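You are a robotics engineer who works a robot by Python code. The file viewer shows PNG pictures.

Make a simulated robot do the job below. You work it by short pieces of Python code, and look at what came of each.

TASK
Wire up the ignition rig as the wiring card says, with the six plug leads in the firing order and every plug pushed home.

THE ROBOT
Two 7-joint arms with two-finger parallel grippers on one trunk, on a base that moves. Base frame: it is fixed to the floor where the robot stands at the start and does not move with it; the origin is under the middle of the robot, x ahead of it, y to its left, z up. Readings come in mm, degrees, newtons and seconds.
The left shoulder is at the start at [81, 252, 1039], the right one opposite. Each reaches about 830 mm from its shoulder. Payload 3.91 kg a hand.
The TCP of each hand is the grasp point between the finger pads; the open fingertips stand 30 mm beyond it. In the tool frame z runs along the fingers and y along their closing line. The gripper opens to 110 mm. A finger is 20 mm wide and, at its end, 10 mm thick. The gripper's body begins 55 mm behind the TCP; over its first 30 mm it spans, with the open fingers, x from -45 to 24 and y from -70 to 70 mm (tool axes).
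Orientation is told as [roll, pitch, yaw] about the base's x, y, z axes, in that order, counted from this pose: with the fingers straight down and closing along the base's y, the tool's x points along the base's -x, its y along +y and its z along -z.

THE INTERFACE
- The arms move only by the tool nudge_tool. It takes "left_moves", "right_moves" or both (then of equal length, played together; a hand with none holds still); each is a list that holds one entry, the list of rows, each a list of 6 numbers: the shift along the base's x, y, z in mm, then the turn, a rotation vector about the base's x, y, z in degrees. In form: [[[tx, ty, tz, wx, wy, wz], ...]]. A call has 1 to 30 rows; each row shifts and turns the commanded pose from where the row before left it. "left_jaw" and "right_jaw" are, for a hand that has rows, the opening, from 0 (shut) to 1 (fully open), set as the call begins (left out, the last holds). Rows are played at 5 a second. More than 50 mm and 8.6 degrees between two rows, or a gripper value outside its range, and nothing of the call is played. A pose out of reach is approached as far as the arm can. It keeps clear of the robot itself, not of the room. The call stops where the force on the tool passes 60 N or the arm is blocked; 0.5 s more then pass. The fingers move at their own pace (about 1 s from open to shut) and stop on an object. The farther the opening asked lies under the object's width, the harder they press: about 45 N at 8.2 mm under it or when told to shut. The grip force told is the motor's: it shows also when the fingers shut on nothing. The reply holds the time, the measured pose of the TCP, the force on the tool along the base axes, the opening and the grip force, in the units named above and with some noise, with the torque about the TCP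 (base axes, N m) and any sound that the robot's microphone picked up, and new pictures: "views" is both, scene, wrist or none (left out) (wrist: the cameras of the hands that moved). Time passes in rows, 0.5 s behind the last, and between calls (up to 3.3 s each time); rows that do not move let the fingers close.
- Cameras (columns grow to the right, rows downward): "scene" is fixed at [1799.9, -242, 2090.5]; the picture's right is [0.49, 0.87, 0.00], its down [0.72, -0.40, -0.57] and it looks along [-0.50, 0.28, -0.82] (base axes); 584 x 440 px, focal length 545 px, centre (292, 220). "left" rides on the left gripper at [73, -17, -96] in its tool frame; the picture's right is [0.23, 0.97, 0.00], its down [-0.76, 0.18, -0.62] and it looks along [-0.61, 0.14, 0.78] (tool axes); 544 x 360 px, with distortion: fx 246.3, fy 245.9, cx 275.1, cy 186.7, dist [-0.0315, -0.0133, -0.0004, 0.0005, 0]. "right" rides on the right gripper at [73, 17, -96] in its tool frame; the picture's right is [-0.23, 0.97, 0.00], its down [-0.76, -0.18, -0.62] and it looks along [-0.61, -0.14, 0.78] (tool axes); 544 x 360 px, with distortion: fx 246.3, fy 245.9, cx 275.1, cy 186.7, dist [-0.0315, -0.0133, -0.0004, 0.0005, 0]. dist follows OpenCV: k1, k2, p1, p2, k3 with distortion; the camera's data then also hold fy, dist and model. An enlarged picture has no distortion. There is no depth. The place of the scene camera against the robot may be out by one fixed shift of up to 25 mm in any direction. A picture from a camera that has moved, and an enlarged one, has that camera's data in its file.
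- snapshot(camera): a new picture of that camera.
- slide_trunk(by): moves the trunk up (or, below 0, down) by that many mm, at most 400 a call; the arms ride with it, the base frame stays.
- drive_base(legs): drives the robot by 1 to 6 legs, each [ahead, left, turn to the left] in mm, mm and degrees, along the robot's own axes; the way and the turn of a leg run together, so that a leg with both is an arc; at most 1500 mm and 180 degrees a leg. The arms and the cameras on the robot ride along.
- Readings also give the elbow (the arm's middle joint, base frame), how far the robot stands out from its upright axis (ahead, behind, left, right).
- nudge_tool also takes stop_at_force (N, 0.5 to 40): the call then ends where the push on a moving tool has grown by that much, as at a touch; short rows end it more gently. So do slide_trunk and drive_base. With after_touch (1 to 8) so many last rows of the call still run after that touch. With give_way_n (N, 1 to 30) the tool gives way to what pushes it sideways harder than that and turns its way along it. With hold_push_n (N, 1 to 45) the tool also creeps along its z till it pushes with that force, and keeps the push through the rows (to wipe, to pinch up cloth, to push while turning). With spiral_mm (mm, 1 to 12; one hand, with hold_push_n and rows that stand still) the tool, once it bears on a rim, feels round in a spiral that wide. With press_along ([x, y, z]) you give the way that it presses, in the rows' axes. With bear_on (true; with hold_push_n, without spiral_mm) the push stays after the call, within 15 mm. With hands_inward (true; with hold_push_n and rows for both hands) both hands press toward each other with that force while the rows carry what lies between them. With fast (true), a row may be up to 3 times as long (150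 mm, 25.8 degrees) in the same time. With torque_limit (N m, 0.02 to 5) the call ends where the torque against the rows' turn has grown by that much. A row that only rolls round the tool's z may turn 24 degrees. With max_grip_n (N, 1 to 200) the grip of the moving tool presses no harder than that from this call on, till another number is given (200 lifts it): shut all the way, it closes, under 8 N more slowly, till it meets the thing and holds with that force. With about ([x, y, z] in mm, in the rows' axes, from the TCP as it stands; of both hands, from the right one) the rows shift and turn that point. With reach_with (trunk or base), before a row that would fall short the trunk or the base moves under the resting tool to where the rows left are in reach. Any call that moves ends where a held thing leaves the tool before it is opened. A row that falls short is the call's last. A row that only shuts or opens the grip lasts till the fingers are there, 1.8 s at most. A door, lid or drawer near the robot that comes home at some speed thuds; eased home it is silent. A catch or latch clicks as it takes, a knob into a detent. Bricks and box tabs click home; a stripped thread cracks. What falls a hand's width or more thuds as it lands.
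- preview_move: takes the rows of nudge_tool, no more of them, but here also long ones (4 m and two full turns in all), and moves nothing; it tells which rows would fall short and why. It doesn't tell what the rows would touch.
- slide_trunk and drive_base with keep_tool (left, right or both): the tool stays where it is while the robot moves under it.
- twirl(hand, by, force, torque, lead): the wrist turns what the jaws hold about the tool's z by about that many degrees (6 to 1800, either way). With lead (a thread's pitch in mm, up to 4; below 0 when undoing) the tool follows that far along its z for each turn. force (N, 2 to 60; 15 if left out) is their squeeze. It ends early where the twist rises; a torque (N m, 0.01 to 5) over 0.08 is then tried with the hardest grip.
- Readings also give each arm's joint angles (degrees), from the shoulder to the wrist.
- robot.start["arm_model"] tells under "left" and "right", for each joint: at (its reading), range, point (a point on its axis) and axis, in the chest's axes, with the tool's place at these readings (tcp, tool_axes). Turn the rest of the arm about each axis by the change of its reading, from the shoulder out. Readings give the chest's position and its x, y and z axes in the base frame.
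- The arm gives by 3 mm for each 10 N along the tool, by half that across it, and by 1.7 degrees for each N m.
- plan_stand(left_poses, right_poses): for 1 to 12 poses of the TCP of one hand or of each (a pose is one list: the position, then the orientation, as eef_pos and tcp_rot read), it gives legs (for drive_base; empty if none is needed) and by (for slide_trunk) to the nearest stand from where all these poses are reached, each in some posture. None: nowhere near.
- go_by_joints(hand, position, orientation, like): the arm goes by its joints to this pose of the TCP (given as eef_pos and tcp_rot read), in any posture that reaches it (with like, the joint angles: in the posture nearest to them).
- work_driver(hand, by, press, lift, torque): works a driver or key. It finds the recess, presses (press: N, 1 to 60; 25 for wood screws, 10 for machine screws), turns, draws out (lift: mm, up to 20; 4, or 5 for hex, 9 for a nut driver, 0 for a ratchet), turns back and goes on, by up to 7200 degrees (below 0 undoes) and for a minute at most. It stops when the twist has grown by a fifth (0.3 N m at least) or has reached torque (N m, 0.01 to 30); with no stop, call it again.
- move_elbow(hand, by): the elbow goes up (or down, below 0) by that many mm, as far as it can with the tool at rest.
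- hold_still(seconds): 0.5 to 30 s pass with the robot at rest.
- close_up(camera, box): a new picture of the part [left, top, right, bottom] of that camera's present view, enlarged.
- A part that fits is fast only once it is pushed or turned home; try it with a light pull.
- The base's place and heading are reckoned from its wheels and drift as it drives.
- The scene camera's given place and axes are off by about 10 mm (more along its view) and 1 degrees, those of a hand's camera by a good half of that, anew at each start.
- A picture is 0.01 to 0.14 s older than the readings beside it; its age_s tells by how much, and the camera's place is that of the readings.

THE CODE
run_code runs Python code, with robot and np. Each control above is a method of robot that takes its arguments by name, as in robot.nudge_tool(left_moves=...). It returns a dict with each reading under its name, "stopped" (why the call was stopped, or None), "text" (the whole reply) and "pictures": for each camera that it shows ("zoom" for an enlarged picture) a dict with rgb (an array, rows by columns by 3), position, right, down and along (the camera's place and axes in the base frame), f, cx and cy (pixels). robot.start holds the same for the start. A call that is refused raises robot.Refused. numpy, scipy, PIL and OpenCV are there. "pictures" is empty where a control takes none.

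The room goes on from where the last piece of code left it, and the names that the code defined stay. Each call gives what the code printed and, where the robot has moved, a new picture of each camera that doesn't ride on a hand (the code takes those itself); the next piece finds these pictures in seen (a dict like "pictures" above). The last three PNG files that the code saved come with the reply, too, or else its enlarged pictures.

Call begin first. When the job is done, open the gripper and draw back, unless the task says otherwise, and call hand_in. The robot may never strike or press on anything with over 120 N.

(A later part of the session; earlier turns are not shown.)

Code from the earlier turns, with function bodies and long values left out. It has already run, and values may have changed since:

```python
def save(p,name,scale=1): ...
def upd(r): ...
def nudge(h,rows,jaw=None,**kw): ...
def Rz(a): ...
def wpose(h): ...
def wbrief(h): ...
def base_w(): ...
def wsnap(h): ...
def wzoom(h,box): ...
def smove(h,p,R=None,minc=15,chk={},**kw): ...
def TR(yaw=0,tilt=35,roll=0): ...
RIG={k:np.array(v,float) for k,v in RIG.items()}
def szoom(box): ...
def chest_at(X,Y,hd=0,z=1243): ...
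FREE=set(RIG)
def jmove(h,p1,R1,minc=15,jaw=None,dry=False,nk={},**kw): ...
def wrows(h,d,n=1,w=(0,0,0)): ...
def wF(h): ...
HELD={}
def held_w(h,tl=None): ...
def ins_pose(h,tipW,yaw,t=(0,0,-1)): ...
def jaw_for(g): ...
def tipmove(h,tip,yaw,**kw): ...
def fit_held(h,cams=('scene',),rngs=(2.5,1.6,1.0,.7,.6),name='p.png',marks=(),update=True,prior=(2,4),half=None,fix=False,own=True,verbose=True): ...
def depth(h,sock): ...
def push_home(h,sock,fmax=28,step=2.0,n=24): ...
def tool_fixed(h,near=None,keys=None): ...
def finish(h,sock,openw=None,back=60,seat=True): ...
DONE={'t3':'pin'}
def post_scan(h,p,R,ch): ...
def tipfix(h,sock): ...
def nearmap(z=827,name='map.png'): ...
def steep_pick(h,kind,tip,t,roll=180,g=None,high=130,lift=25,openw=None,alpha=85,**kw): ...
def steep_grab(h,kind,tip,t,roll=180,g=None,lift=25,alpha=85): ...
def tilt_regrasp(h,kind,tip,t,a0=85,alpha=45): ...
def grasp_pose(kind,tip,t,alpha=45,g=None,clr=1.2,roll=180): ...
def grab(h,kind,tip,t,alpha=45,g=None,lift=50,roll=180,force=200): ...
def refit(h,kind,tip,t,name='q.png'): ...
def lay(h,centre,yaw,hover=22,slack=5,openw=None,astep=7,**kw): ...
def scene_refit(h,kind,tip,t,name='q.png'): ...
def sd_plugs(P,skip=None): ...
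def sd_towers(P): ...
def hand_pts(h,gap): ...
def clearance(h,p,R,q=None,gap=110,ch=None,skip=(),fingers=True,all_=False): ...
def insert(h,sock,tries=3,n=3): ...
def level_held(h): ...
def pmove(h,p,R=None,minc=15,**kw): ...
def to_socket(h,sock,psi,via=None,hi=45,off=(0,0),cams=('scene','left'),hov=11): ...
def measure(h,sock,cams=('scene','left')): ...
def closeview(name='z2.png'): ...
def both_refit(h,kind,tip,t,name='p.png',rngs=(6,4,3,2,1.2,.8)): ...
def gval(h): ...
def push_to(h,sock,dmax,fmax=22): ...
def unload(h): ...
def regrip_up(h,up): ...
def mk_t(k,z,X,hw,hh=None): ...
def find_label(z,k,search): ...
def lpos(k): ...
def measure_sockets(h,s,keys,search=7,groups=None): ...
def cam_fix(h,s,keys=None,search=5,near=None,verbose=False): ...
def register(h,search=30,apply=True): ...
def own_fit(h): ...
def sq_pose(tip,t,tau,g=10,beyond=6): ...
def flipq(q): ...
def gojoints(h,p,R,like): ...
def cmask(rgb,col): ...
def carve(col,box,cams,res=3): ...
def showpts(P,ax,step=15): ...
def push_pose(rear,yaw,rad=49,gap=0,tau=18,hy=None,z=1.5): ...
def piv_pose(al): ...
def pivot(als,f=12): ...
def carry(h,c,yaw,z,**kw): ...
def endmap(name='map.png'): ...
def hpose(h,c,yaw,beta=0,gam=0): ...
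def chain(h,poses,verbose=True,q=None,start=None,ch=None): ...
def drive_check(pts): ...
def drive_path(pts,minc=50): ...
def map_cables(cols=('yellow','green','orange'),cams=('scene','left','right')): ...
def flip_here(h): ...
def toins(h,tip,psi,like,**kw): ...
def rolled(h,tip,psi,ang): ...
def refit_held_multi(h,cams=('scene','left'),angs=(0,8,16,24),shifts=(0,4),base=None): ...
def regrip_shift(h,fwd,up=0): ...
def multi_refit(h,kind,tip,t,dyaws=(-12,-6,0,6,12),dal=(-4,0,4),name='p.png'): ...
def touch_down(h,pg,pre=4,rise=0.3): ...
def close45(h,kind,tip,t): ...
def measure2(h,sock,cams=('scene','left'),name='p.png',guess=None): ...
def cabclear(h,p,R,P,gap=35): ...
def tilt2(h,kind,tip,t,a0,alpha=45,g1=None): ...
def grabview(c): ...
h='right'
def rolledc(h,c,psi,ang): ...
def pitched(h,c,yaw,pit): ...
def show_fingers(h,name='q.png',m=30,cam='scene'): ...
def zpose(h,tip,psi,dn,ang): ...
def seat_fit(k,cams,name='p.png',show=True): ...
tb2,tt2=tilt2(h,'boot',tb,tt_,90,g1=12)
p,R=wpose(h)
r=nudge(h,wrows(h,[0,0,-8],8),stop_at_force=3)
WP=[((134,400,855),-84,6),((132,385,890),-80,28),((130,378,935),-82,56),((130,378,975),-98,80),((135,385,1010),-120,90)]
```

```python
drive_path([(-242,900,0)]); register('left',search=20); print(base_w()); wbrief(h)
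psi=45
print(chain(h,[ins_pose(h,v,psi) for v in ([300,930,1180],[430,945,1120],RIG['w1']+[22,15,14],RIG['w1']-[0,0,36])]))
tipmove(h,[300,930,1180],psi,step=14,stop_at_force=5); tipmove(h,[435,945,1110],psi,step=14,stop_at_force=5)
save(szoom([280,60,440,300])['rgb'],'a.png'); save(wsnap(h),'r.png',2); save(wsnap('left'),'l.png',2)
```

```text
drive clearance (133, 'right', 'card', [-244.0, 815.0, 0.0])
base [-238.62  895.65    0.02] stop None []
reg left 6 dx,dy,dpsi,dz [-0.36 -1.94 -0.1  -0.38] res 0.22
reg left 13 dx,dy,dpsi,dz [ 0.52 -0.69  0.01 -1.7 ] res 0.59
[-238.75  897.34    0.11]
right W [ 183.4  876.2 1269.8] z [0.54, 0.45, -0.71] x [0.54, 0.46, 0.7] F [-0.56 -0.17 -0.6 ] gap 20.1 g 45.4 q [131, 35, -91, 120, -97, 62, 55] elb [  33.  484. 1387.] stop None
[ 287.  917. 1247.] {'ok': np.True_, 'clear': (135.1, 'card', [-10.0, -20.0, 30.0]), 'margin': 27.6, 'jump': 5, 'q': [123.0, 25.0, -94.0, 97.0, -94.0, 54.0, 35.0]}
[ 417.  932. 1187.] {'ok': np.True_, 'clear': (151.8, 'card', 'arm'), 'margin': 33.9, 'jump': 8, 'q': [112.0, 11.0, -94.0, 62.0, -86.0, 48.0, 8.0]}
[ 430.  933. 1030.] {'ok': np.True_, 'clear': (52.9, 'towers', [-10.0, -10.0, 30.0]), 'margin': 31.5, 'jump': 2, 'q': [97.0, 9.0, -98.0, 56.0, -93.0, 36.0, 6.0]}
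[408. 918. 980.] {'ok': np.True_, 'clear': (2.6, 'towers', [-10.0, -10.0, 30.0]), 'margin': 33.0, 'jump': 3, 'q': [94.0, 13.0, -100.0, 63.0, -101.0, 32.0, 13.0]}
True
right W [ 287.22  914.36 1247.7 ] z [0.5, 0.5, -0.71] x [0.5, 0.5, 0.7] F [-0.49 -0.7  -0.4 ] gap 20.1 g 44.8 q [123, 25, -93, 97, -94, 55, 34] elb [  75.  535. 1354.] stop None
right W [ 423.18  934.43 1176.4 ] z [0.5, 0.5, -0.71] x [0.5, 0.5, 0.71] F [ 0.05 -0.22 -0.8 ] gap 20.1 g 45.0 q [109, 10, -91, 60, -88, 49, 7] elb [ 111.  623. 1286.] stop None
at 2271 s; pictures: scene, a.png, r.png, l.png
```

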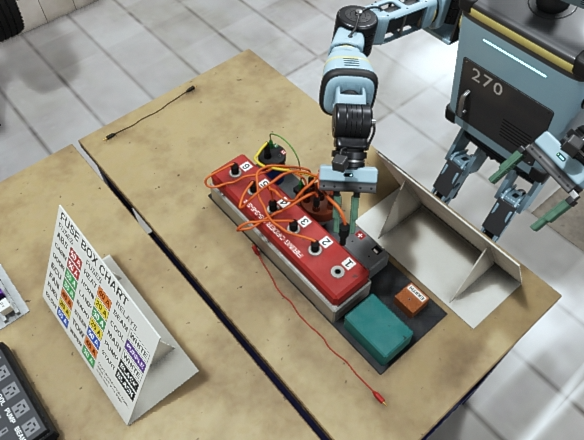

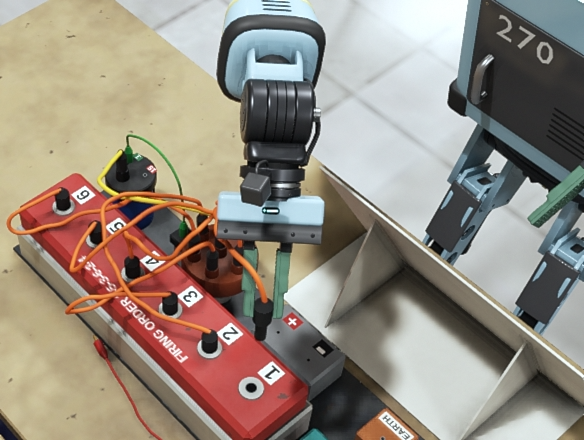

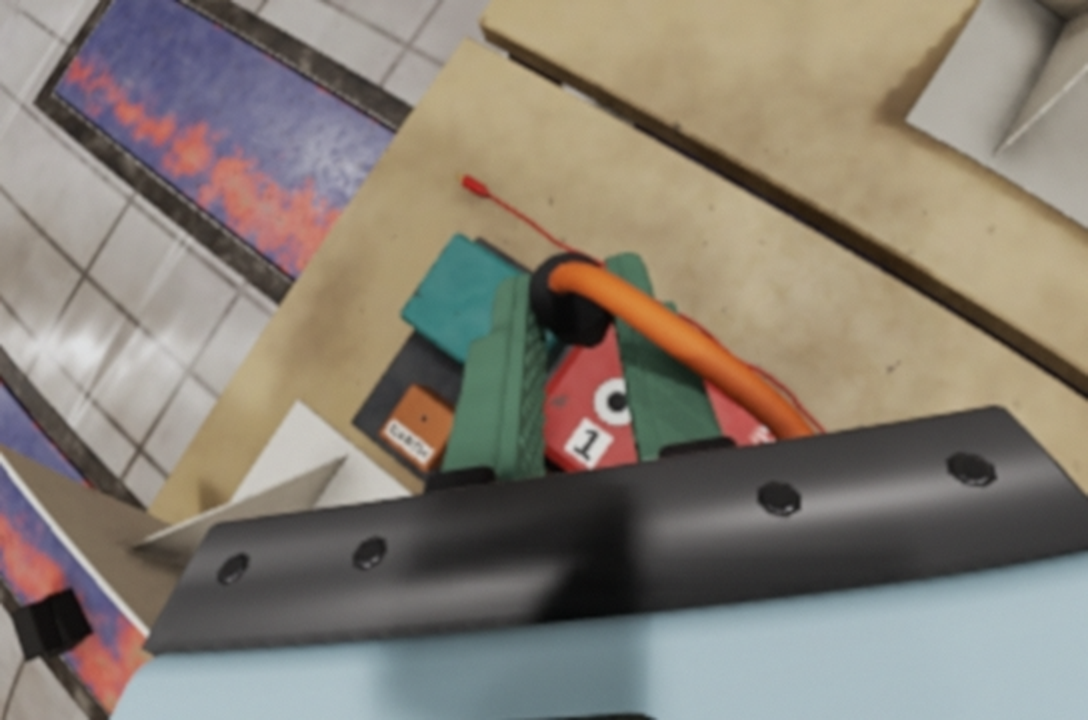

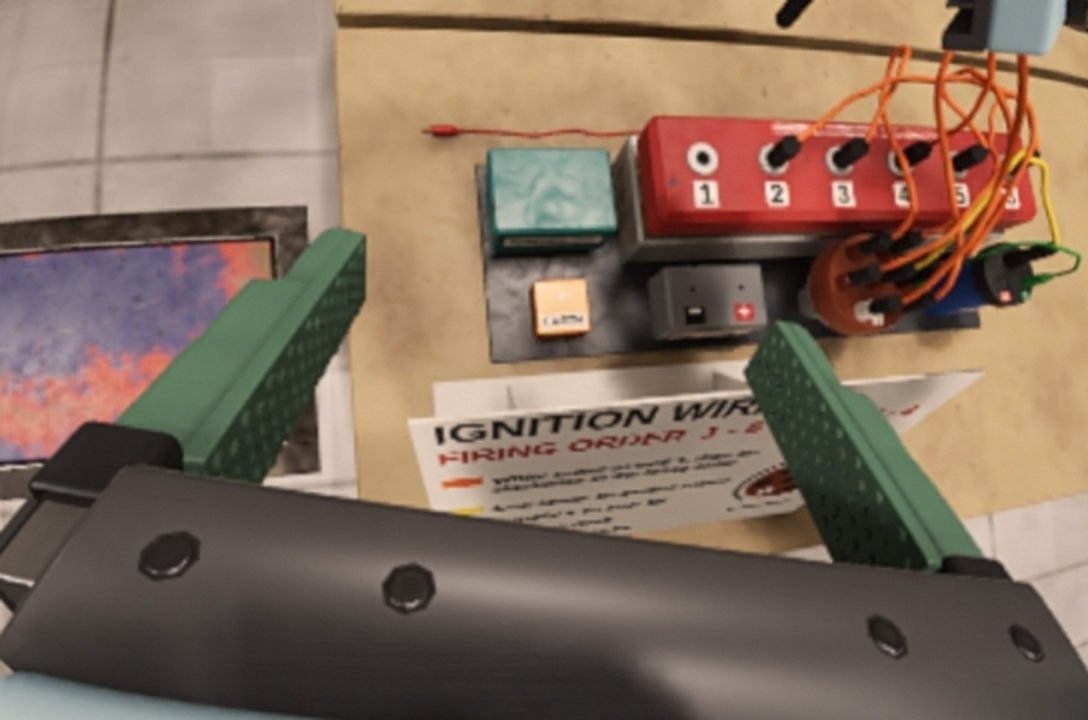

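```python
tipmove(h,RIG['w1']+[20,18,60],psi,step=10,minc=8,stop_at_force=5)
tipmove(h,RIG['w1']+[20,18,14],psi,step=8,minc=5,stop_at_force=5); robot.hold_still(seconds=.5)
tp,tt=measure2(h,'w1'); closeview(); save(wsnap('left'),'l.png',2)
```

```text
right W [ 427.37  937.49 1076.5 ] z [0.5, 0.5, -0.71] x [0.5, 0.5, 0.7] F [ 0.36  0.22 -0.2 ] gap 20.1 g 45.1 q [102, 9, -96, 59, -92, 40, 7] elb [ 112.  629. 1238.] stop None
right W [ 429.42  934.59 1030.5 ] z [0.5, 0.5, -0.71] x [0.5, 0.5, 0.7] F [ 0.02 -0.32 -1.  ] gap 20.1 g 45.0 q [97, 8, -97, 56, -93, 37, 6] elb [ 112.  633. 1216.] stop None
offset [21.82 18.1  14.03] tilt [ 0.55 -0.02] [(92, 69), (77, 75)] vs held [ 3.09  1.8  -0.56]
at 2278 s; pictures: scene, p.png, z2.png, l.png
```

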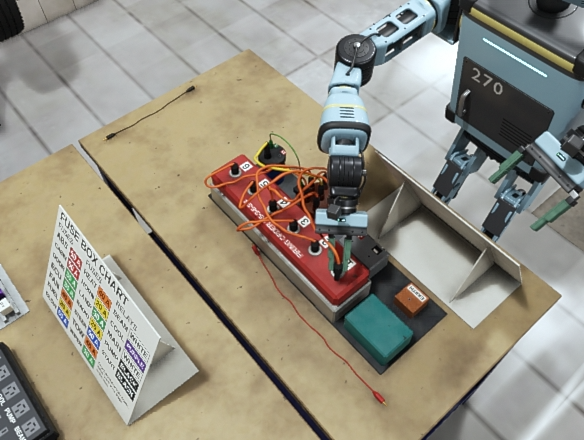

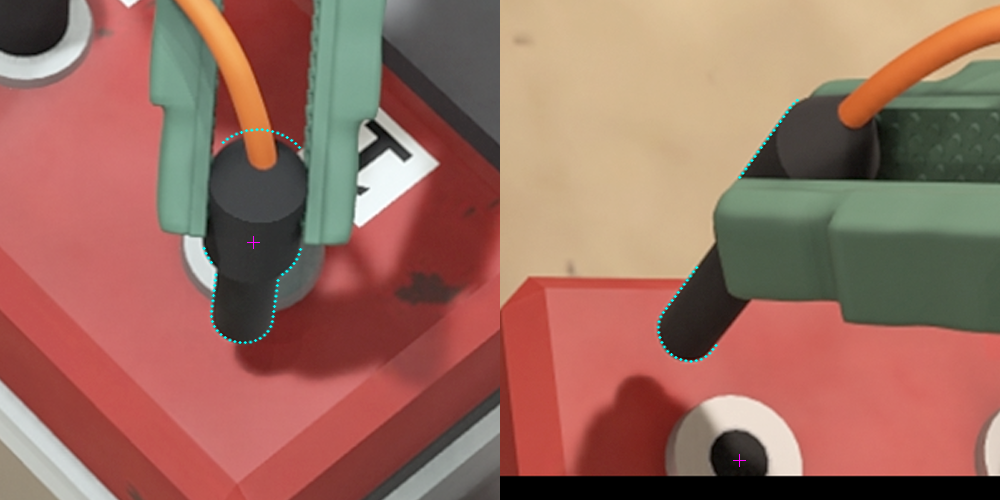

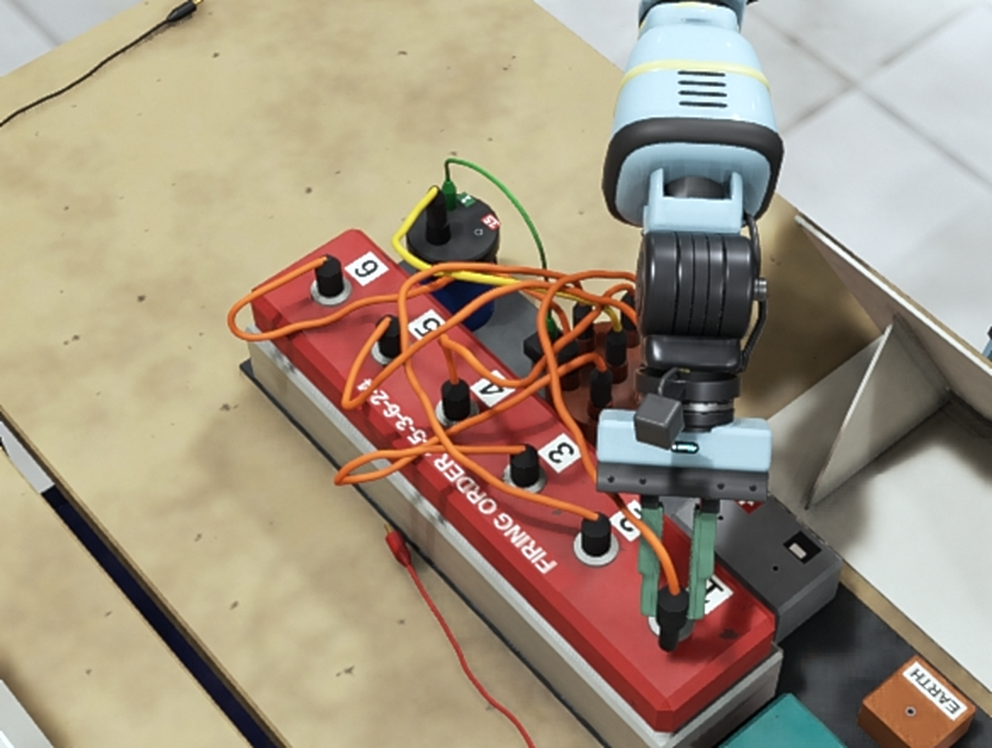

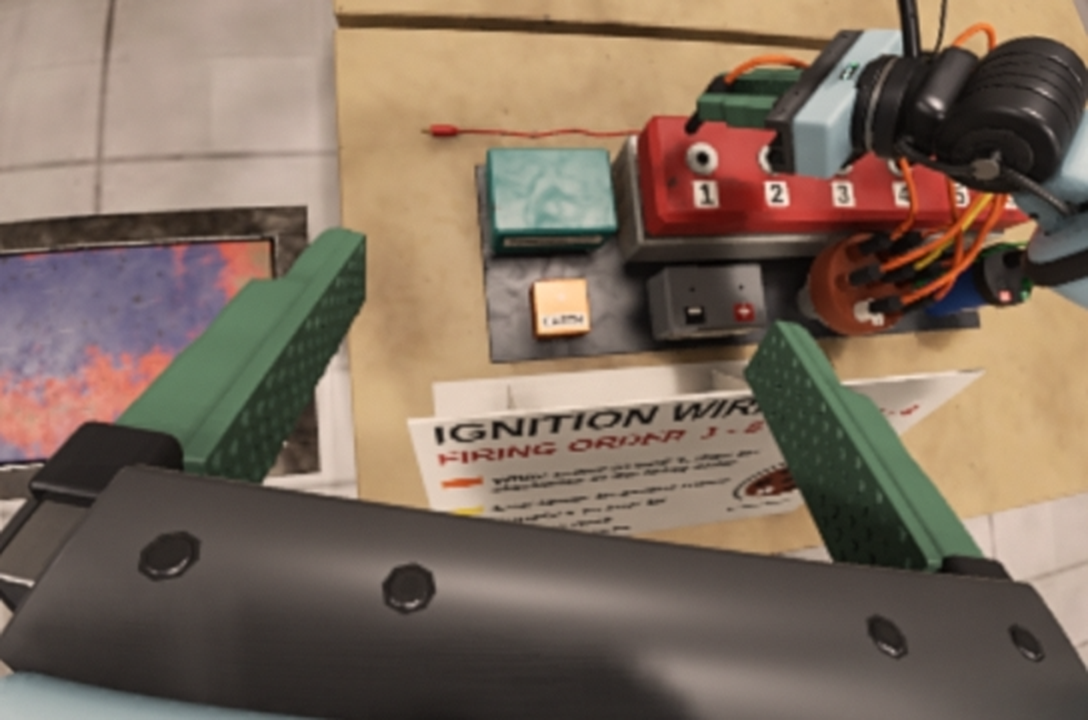

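```python
def meanp(h,n=3):
    P=[]
    for i in range(n): upd(robot.hold_still(seconds=.5)); P.append(wpose(h)[0])
    return np.mean(P,0)
p0=meanp(h); d=RIG['w1']+[0,0,5]-tp
nudge(h,wrows(h,d,5)+[[0]*6]*2); e=(meanp(h)-p0)-d; print('move err',e)
if np.abs(e[:2]).max()>0.8: nudge(h,wrows(h,[-0.7*e[0],-0.7*e[1],0],1)+[[0]*6]*2); print(meanp(h)-p0-d)
r=nudge(h,wrows(h,[0,0,-17],17),stop_at_force=5); dp=depth(h,'w1'); print('depth',dp,wF(h),r['stopped'])
if dp>8: sn=push_home(h,'w1',fmax=30); print('snap',sn)
save(szoom([315,235,365,290])['rgb'],'a.png')
```

```text
move err [-1.14  0.87  1.03]
[0.69 0.37 0.73]
depth 11.28758129960488 [0.44 0.1  0.2 ] None
  d 13.2 F [ 0.22 -0.36  3.  ] []
  d 17.3 F [0.9 0.7 3.2] []
  d 19.8 F [0.85 1.33 4.6 ] []
  d 20.4 F [0.   0.82 7.4 ] []
  d 20.2 F [0.12 0.07 9.8 ] []
  d 22.4 F [-0.73 -1.67 12.9 ] []
  d 22.8 F [-1.44 -1.59 13.6 ] []
  d 25.9 F [-0.56 -0.17 11.6 ] []
  d 25.7 F [-2.41 -1.35 12.1 ] []
  d 27.9 F [-0.96 -2.13 11.2 ] []
  d 29.4 F [ 0.39 -0.51 14.3 ] []
  d 31.2 F [-0.73 -0.02 15.2 ] []
  d 33.5 F [-1.24  0.01 15.3 ] []
  d 34.1 F [-0.19  0.46 14.3 ] ['heard: snap']
snap True
at 2301 s; pictures: scene, a.png
```

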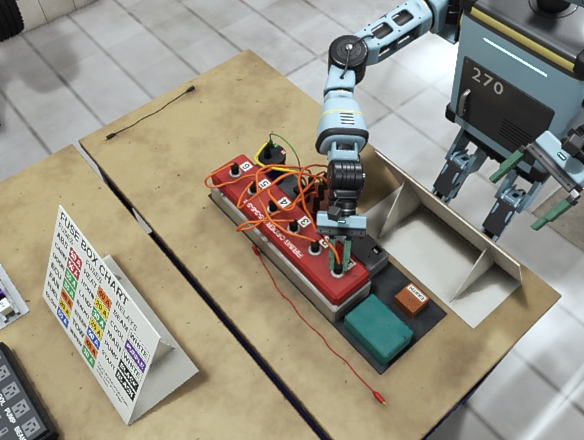

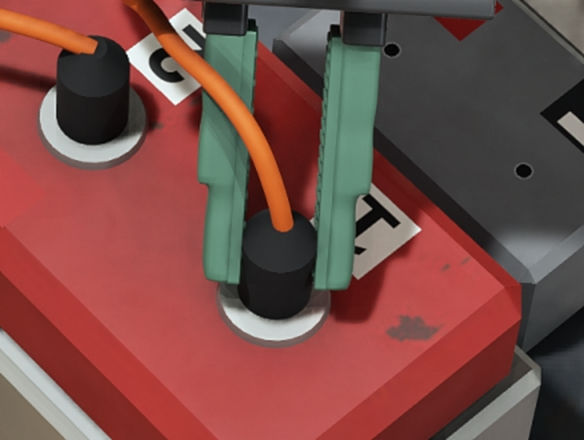

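```python
print(finish(h,'w1',back=50)); p,R=wpose(h)
for d in (-40*R[:,2]+[-10,12,10],-50*R[:,2]+[-15,35,70],-50*R[:,2]+[-15,35,170]):
    try: smove(h,p+d,step=10,stop_at_force=4,minc=5)
    except RuntimeError as e: print(e); break
closeview(); save(wsnap('right'),'r.png',2); save(wsnap('left'),'l.png',2)
```

```text
seat d 35.7 F [-0.75 -0.12 18.5 ] []
pull: depth 36.3 F [-0.58  0.97 -5.2 ]
right W [ 383.56  891.89 1016.6 ] z [0.5, 0.5, -0.71] x [0.5, 0.5, 0.71] F [0.53 0.07 0.4 ] gap 29.3 g 0.0 q [98, 21, -100, 77, -106, 34, 21] elb [  98.  561. 1216.] stop None
[]
True
right W [ 356.61  884.51 1052.  ] z [0.5, 0.5, -0.71] x [0.5, 0.5, 0.71] F [ 1.32  1.52 -2.6 ] gap 29.3 g 0.0 q [101, 25, -99, 87, -109, 38, 28] elb [  97.  535. 1236.] stop stopped in row 5 (right hand): the force on the tool changed by as much as was asked; the commanded pose now lies on the row's line, as far along as the tool got
stopped in row 5 (right hand): the force on the tool changed by as much as was asked; the commanded pose now lies on the row's line, as far along as the tool got
at 2315 s; pictures: scene, z2.png, r.png, l.png
```

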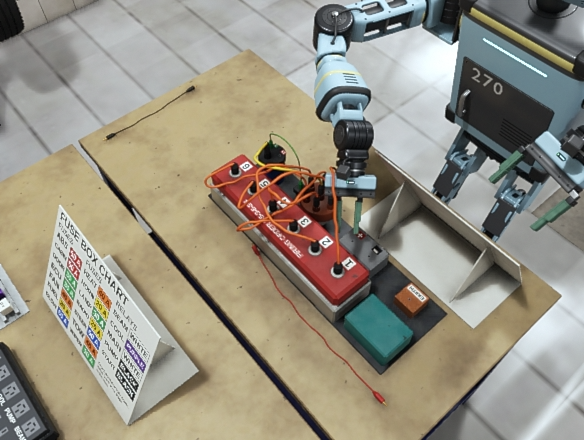

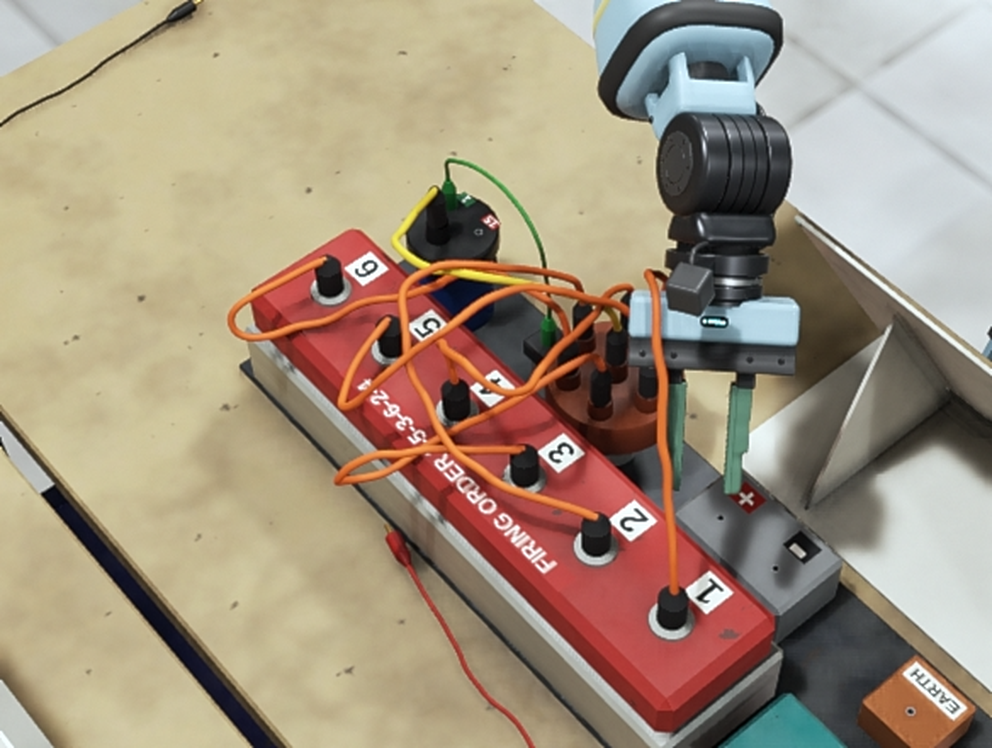

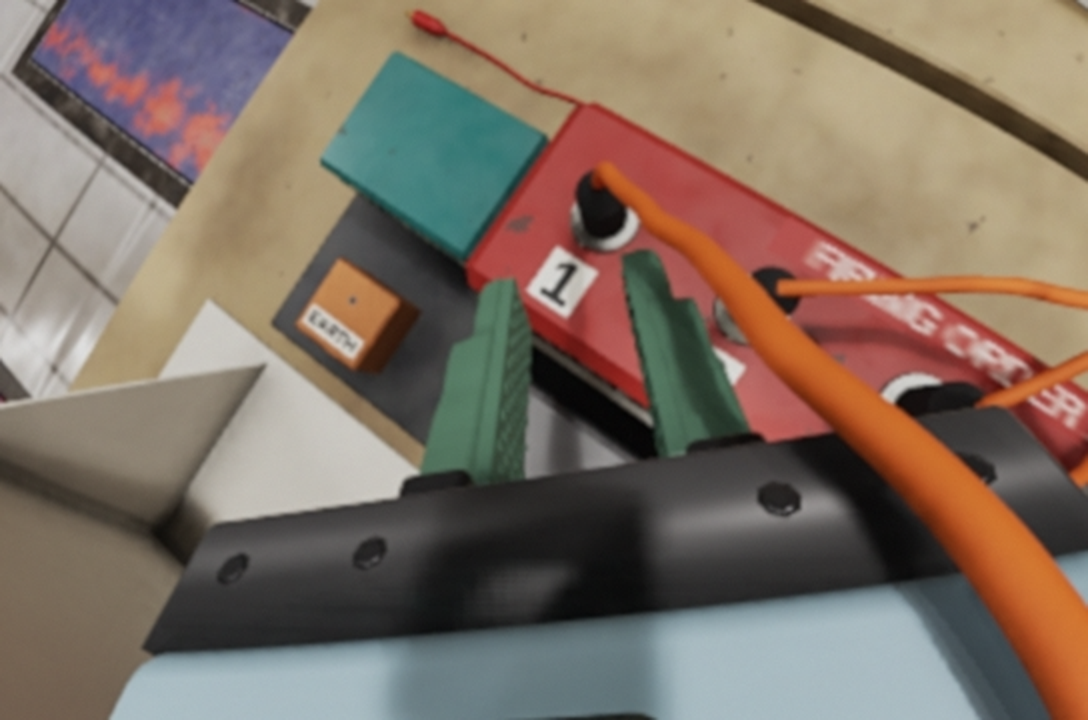

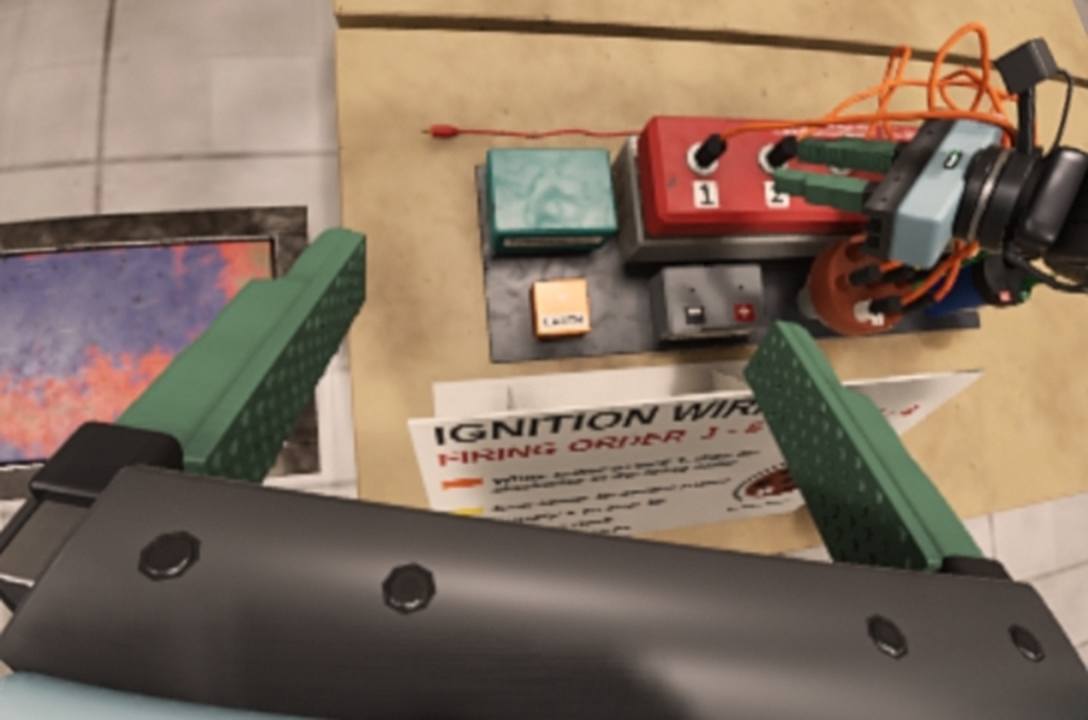

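```python
p,R=wpose(h)
P_=[(p+25*R[:,2],R),(p+28*R[:,2]-35*R[:,1],R@Rz(35)),(p+25*R[:,2]-65*R[:,1]+[10,10,0],R@Rz(50))]
print(chain(h,P_))
for q_ in P_:
    try: smove(h,*q_,step=7,astep=4,stop_at_force=5,minc=10)
    except RuntimeError as e: print(e); break
closeview(); save(wsnap('right'),'r.png',2); save(wsnap('left'),'l.png',2)
```

```text
[ 369.  897. 1034.] {'ok': np.True_, 'clear': (40.1, 'plugs', [10.0, 10.0, 30.0]), 'margin': 44.7, 'jump': 5, 'q': [101.0, 22.0, -102.0, 82.0, -108.0, 35.0, 27.0]}
[ 346.  923. 1032.] {'ok': np.True_, 'clear': (39.1, 'plugs', [10.0, 20.0, 30.0]), 'margin': 43.2, 'jump': 6, 'q': [100.0, 20.0, -100.0, 86.0, -115.0, 38.0, 70.0]}
[ 333.  953. 1035.] {'ok': np.True_, 'clear': (33.2, 'card', 'arm'), 'margin': 39.8, 'jump': 5, 'q': [98.0, 17.0, -98.0, 86.0, -119.0, 42.0, 89.0]}
True
right W [ 367.01  895.8  1035.2 ] z [0.5, 0.5, -0.71] x [0.5, 0.5, 0.71] F [ 0.02 -0.73  0.8 ] gap 29.3 g 0.0 q [99, 22, -99, 82, -109, 37, 26] elb [ 101.  555. 1225.] stop None
right W [ 346.24  926.06 1032.9 ] z [0.49, 0.5, -0.71] x [0.82, 0.01, 0.57] F [-0.97 -0.17 -0.5 ] gap 29.3 g 0.1 q [94, 20, -92, 85, -117, 44, 65] elb [ 101.  567. 1202.] stop None
right W [ 332.56  953.38 1033.5 ] z [0.5, 0.51, -0.7] x [0.86, -0.23, 0.45] F [ 0.68 -0.17 -0.7 ] gap 29.3 g 0.1 q [92, 17, -89, 86, -122, 47, 84] elb [  99.  580. 1190.] stop None
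at 2320 s; pictures: scene, z2.png, r.png, l.png
```

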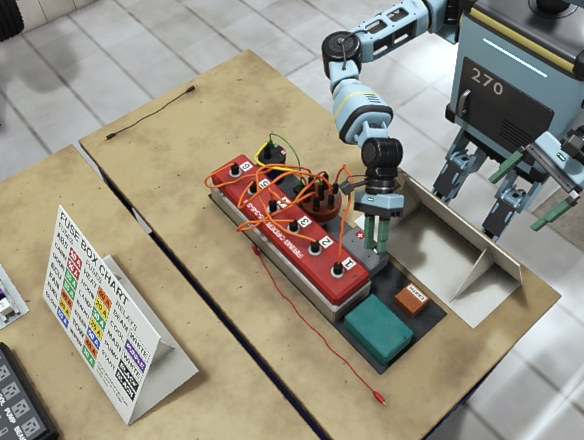

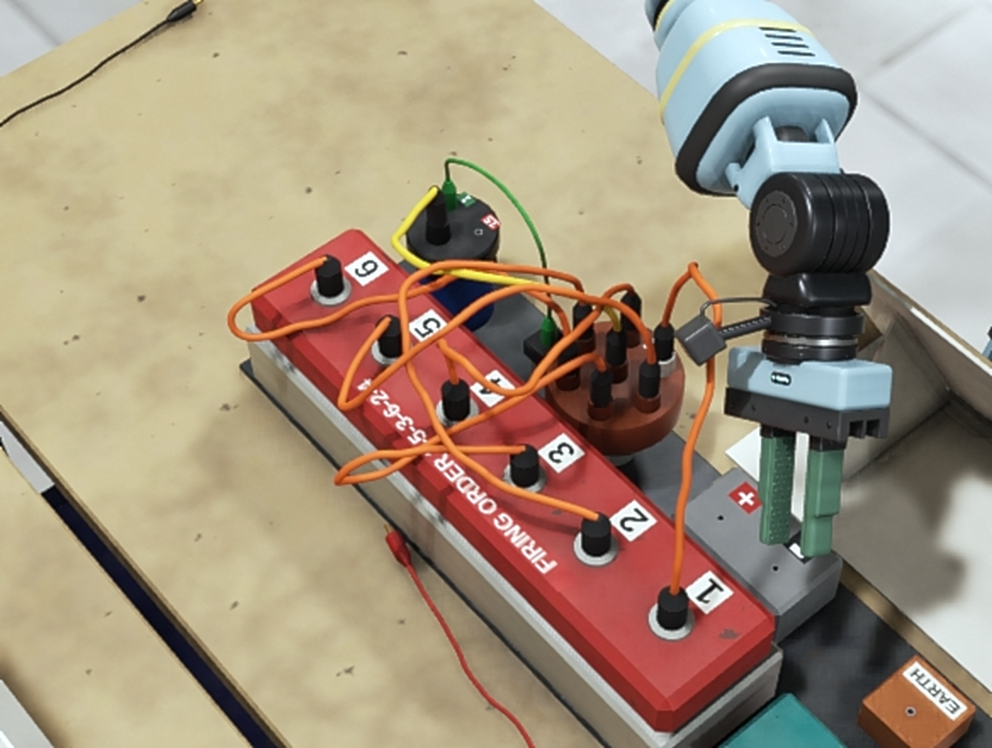

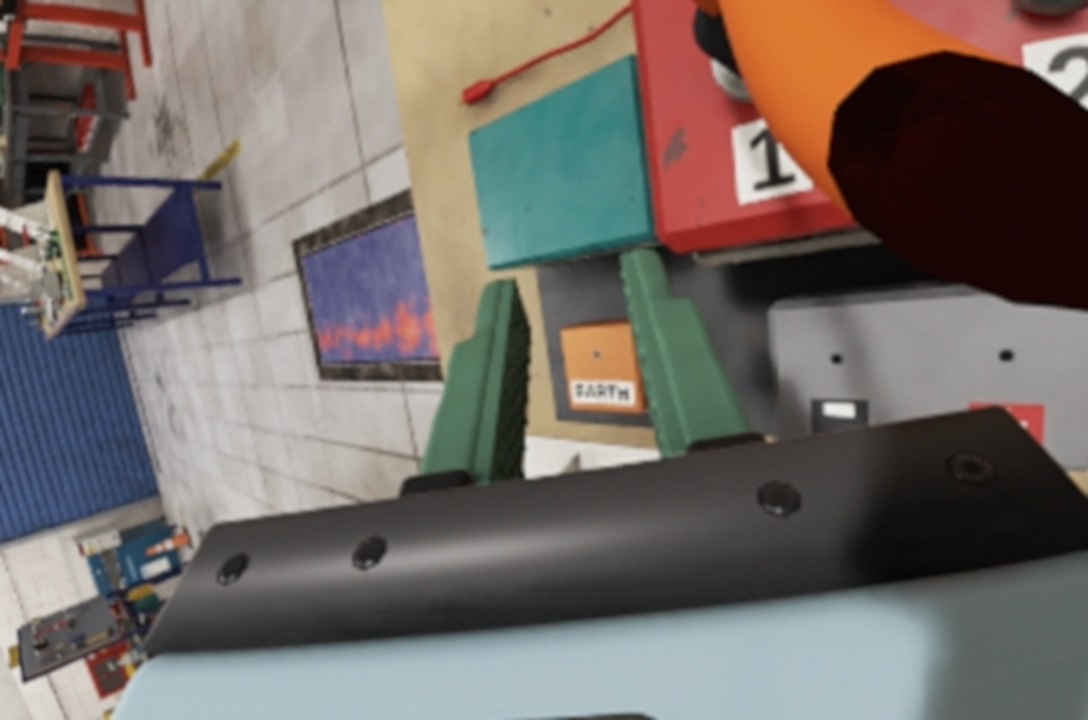

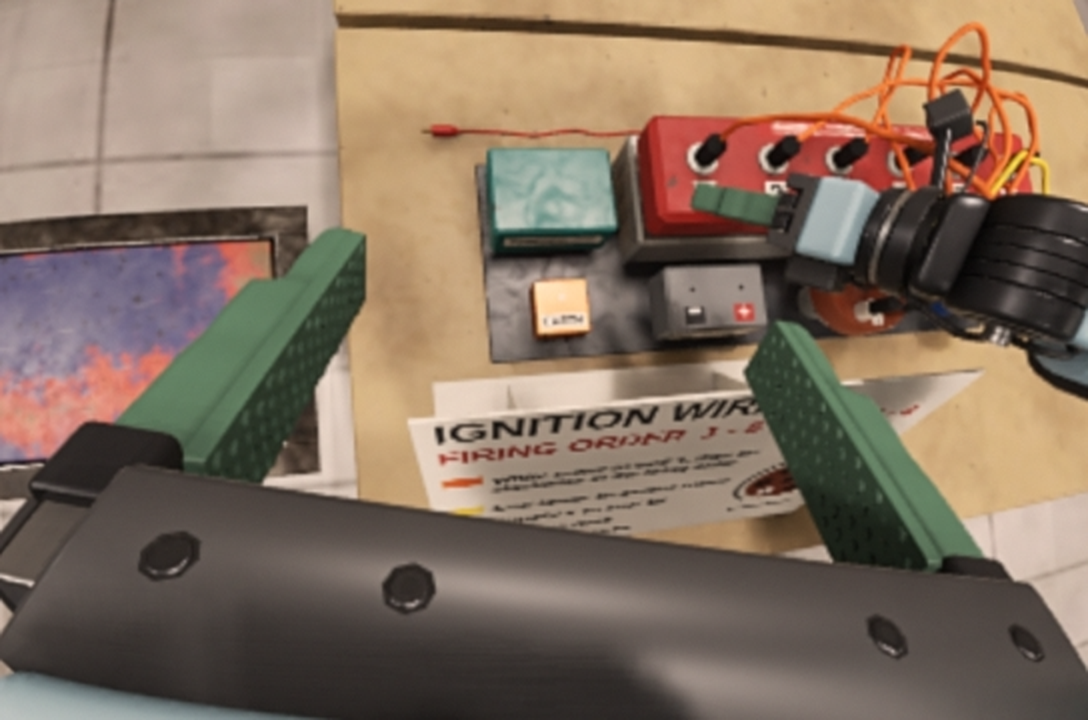

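```python
p,R=wpose(h)
for d in ([-8,20,50],[-15,40,170]):
    try: smove(h,p+d,step=10,stop_at_force=3,minc=10)
    except RuntimeError as e: print(e); break
closeview(); save(wsnap('right'),'r.png',2); save(wsnap('left'),'l.png',2)
```

```text
right W [ 324.8   971.97 1084.9 ] z [0.5, 0.51, -0.7] x [0.86, -0.23, 0.45] F [-0.19  0.05  0.6 ] gap 29.3 g 0.0 q [96, 15, -87, 87, -119, 52, 85] elb [ 105.  595. 1213.] stop None
right W [ 318.96  993.99 1202.9 ] z [0.5, 0.51, -0.7] x [0.86, -0.23, 0.45] F [-0.08 -1.12  0.2 ] gap 29.3 g 0.0 q [107, 11, -81, 83, -109, 61, 82] elb [ 111.  618. 1279.] stop None
at 2328 s; pictures: scene, z2.png, r.png, l.png
```

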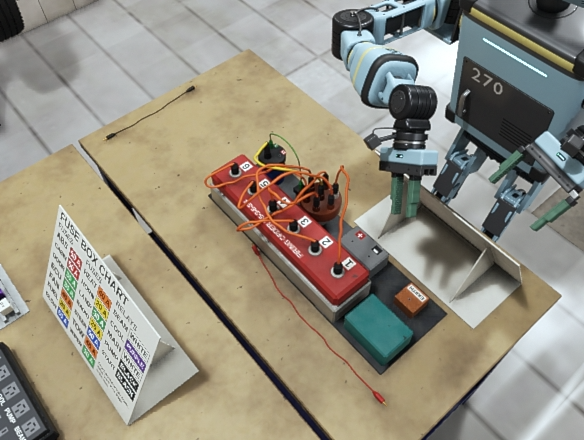

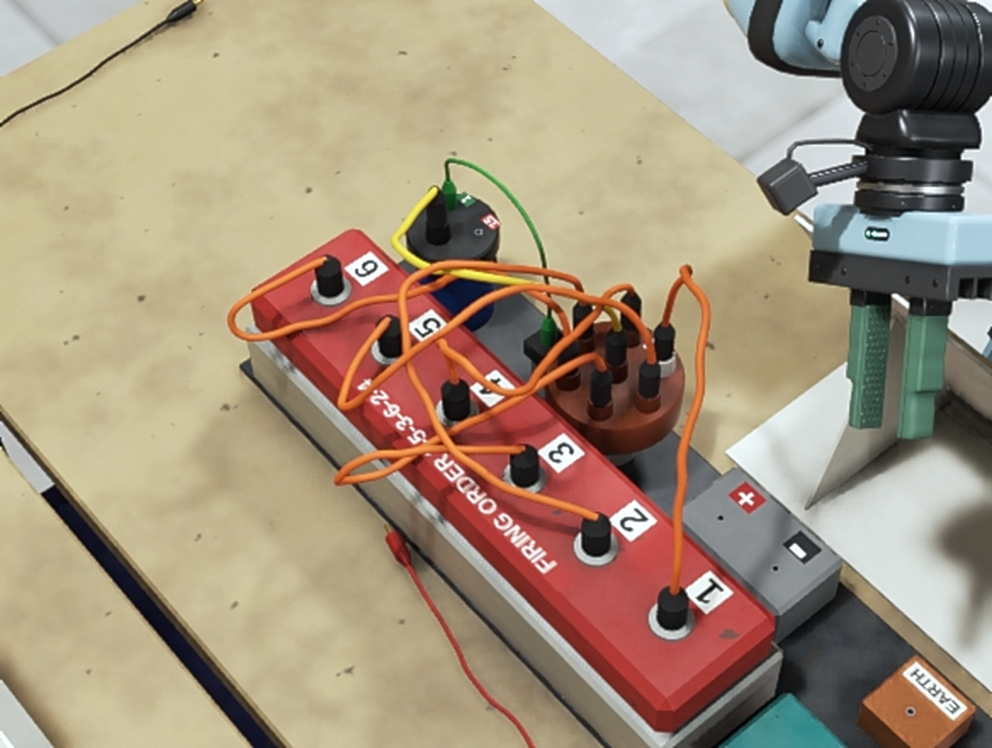

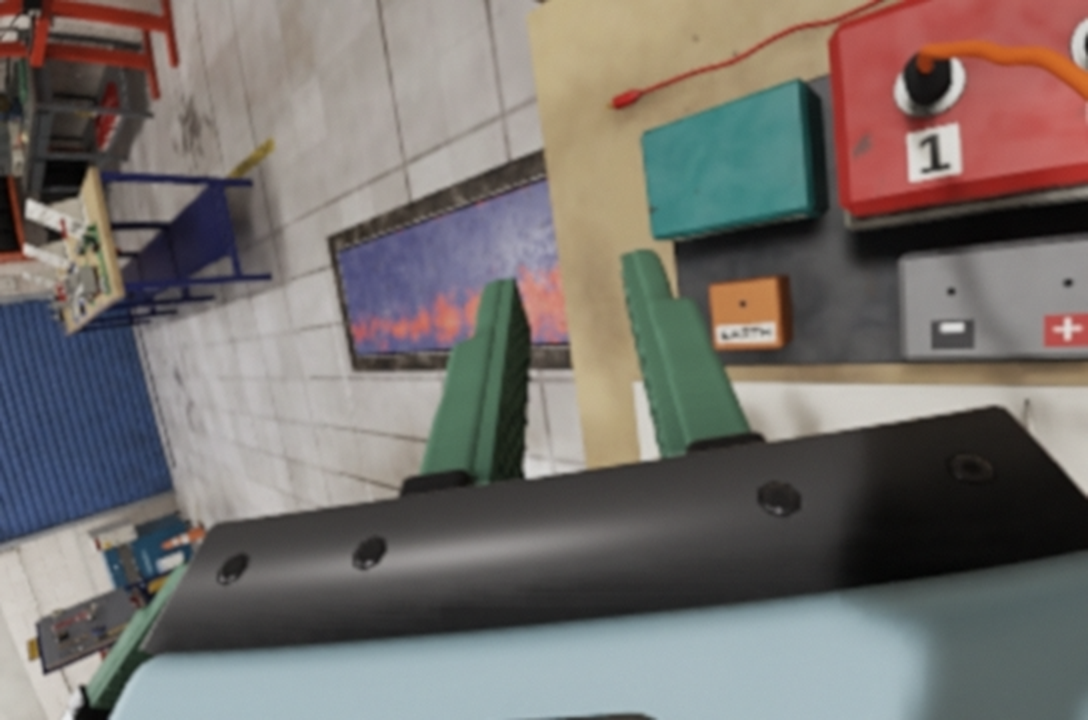

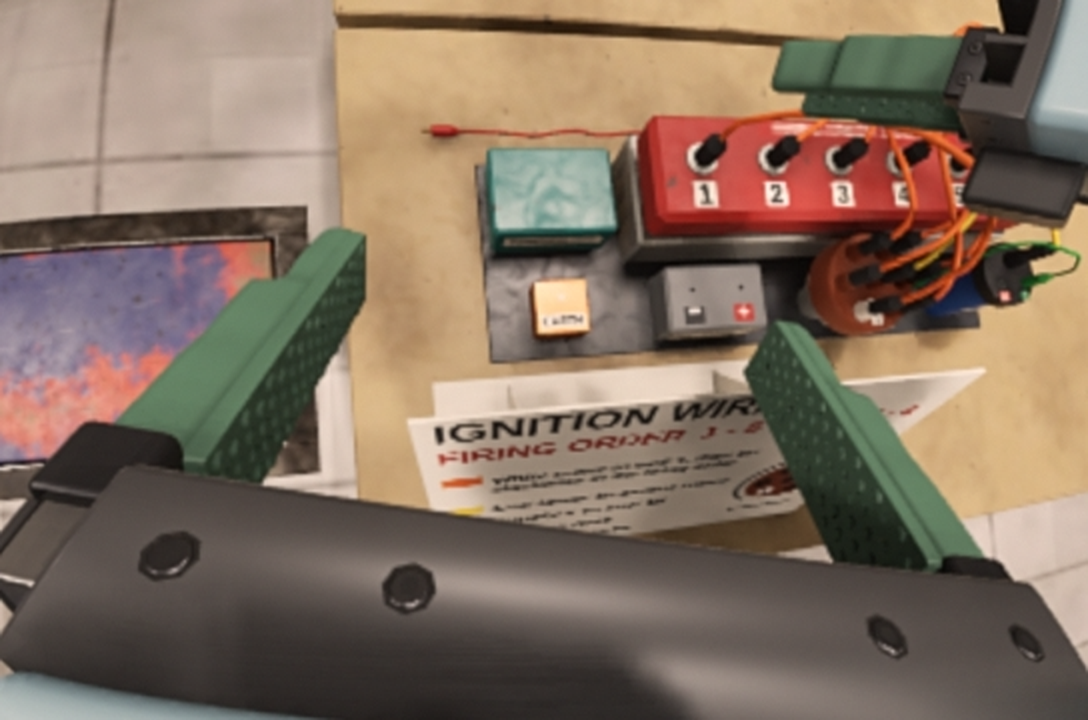

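```python
smove(h,[230,850,1250],TR(25,48,0),step=20)
drive_path([(-242,630,0)]); register('left',search=20); print(base_w())
HELD[h]=dict(kind='pin',tip=np.array([-30.3,0,31.0]),t=np.array([-.968,0,.251])); k4=DONE.pop('t4')
for psi in (0,5,10,15,20):
    p1,R1=ins_pose(h,RIG['t4']-[0,0,14],psi); print(psi,clearance(h,p1,R1,gap=23,all_=True,skip=('towers',)),clearance(h,p1-50*R1[:,2],R1,gap=23),post_scan(h,p1,R1,None))
DONE['t4']=k4
```

```text
right W [ 228.44  849.67 1250.9 ] z [0.68, 0.31, -0.67] x [0.6, 0.28, 0.75] F [0.75 0.53 0.1 ] gap 29.3 g 0.1 q [120, 34, -85, 120, -113, 74, 67] elb [  57.  487. 1338.] stop None
drive clearance (137, 'right', 'card', [-240.0, 808.0, 0.0])
base [-242.32  634.9     0.51] stop None []
reg left 5 dx,dy,dpsi,dz [ 0.71  2.64  0.08 -1.12] res 0.32
reg left 11 dx,dy,dpsi,dz [ 0.1   0.03  0.03 -1.31] res 0.36
[-243.39  633.3     0.41]
0 [(7.0, 'plugs', [10.0, -22.0, 20.0]), (17.8, 'card', [24.0, -70.0, -115.0]), (21.9, 'cap', [-10.0, -12.0, 30.0])] (13.0, 'card', [-24.0, -70.0, -85.0]) (60, 24, 95, [62, 1, -90, 91, -25, -91, -90])
5 [(7.3, 'plugs', [10.0, -22.0, 20.0]), (21.9, 'cap', [-10.0, -12.0, 30.0]), (25.4, 'card', [24.0, -70.0, -115.0])] (24.9, 'card', [24.0, -70.0, -70.0]) (68, 27, 111, [63, 4, -91, 95, -24, -86, -90])
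10 [(7.4, 'plugs', [0.0, -22.0, 30.0]), (21.9, 'cap', [-10.0, -12.0, 30.0]), (36.3, 'card', [24.0, -70.0, -115.0])] (36.7, 'card', [24.0, -70.0, -55.0]) (76, 30, 128, [64, 7, -91, 97, -24, -81, -91])
15 [(6.7, 'plugs', [10.0, -22.0, 30.0]), (21.9, 'cap', [-10.0, -12.0, 30.0]), (46.8, 'card', [24.0, -70.0, -100.0])] (40.2, 'towers', [-10.0, 12.0, 30.0]) (83, 33, 140, [64, 10, -92, 99, -23, -76, -92])
20 [(6.2, 'plugs', [10.0, -22.0, 30.0]), (21.9, 'cap', [-10.0, -12.0, 30.0]), (56.9, 'card', [24.0, -70.0, -85.0])] (40.2, 'towers', [-10.0, -12.0, 30.0]) (90, 36, 142, [65, 13, -92, 101, -22, -70, -92])
at 2334 s; pictures: scene, 5642_zoom.png, 5643_zoom.png, 5644_zoom.png
```

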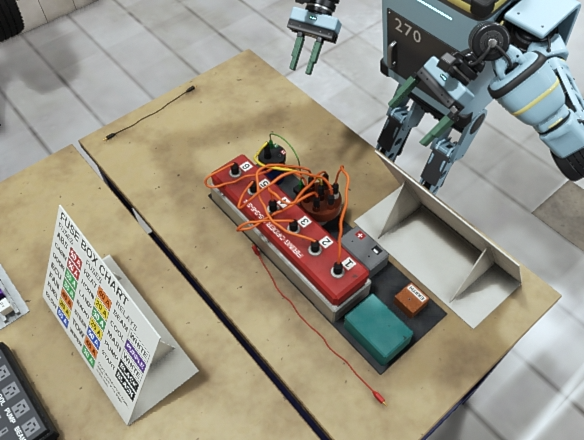

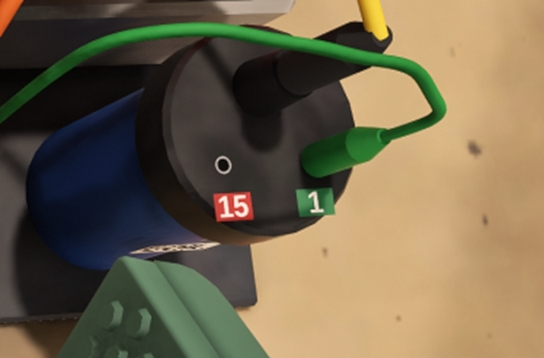

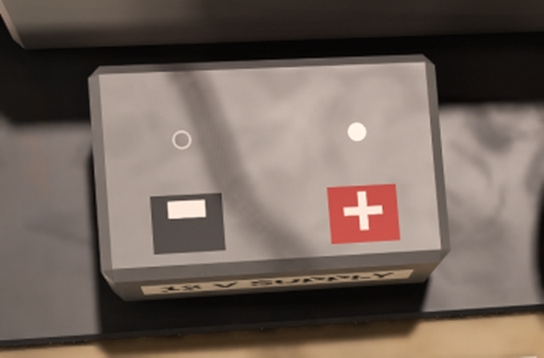

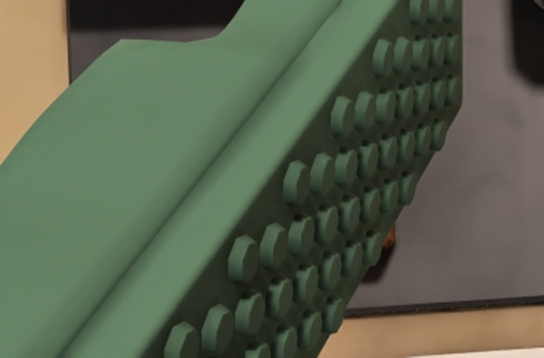

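```python
smove(h,[220,380,1170],TR(7,45,0),jaw=jaw_for(25)); flip_here(h)
psi=15; p1,R1=ins_pose(h,RIG['t4']-[0,0,14],psi)
jmove(h,p1-110*R1[:,2]+[0,-40,30],R1,q1=[95,8,-120,125,-5,-88,-55],gap=25)
smove(h,p1-32*R1[:,2],R1,step=10,minc=8,stop_at_force=4,chk=dict(gap=25)); robot.hold_still(seconds=.5)
tl=tool_fixed(h,RIG['t4'],FREE); tp,tt=held_w(h,tl); print('virtual tip rel',tl[1].T@(tp-RIG['t4']+[0,0,14]))
s=wsnap(h); save(wzoom(h,[200,90,380,220]),'z2.png',2)
```

```text
right W [ 217.52  382.8  1168.1 ] z [0.7, 0.09, -0.7] x [0.7, 0.08, 0.71] F [-0.17 -0.68  0.4 ] gap 25.0 g 0.0 q [112, 65, -90, 133, -121, 73, 66] elb [ -55.   91. 1278.] stop None
right W [ 217.45  382.51 1167.7 ] z [0.7, 0.09, -0.7] x [0.7, 0.09, 0.71] F [-0.73  0.39 -0.6 ] gap 25.0 g 0.0 q [110, 65, -87, 133, 59, -74, -114] elb [ -50.   91. 1271.] stop None
right W [ 134.8   639.41 1023.  ] z [0.93, 0.25, -0.25] x [0.24, 0.06, 0.97] F [-0.61  0.05  0.  ] gap 25.0 g 0.2 q [89, 14, -117, 130, -10, -103, -72] elb [  98.  329. 1158.] stop None
right W [211.35 696.37 970.6 ] z [0.94, 0.25, -0.25] x [0.24, 0.06, 0.97] F [0.22 0.46 0.3 ] gap 25.0 g 0.1 q [85, 6, -115, 106, -10, -88, -70] elb [  94.  370. 1134.] stop None
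virtual tip rel [ -1.14  -0.02 -28.53]
at 2348 s; pictures: scene, z2.png
```

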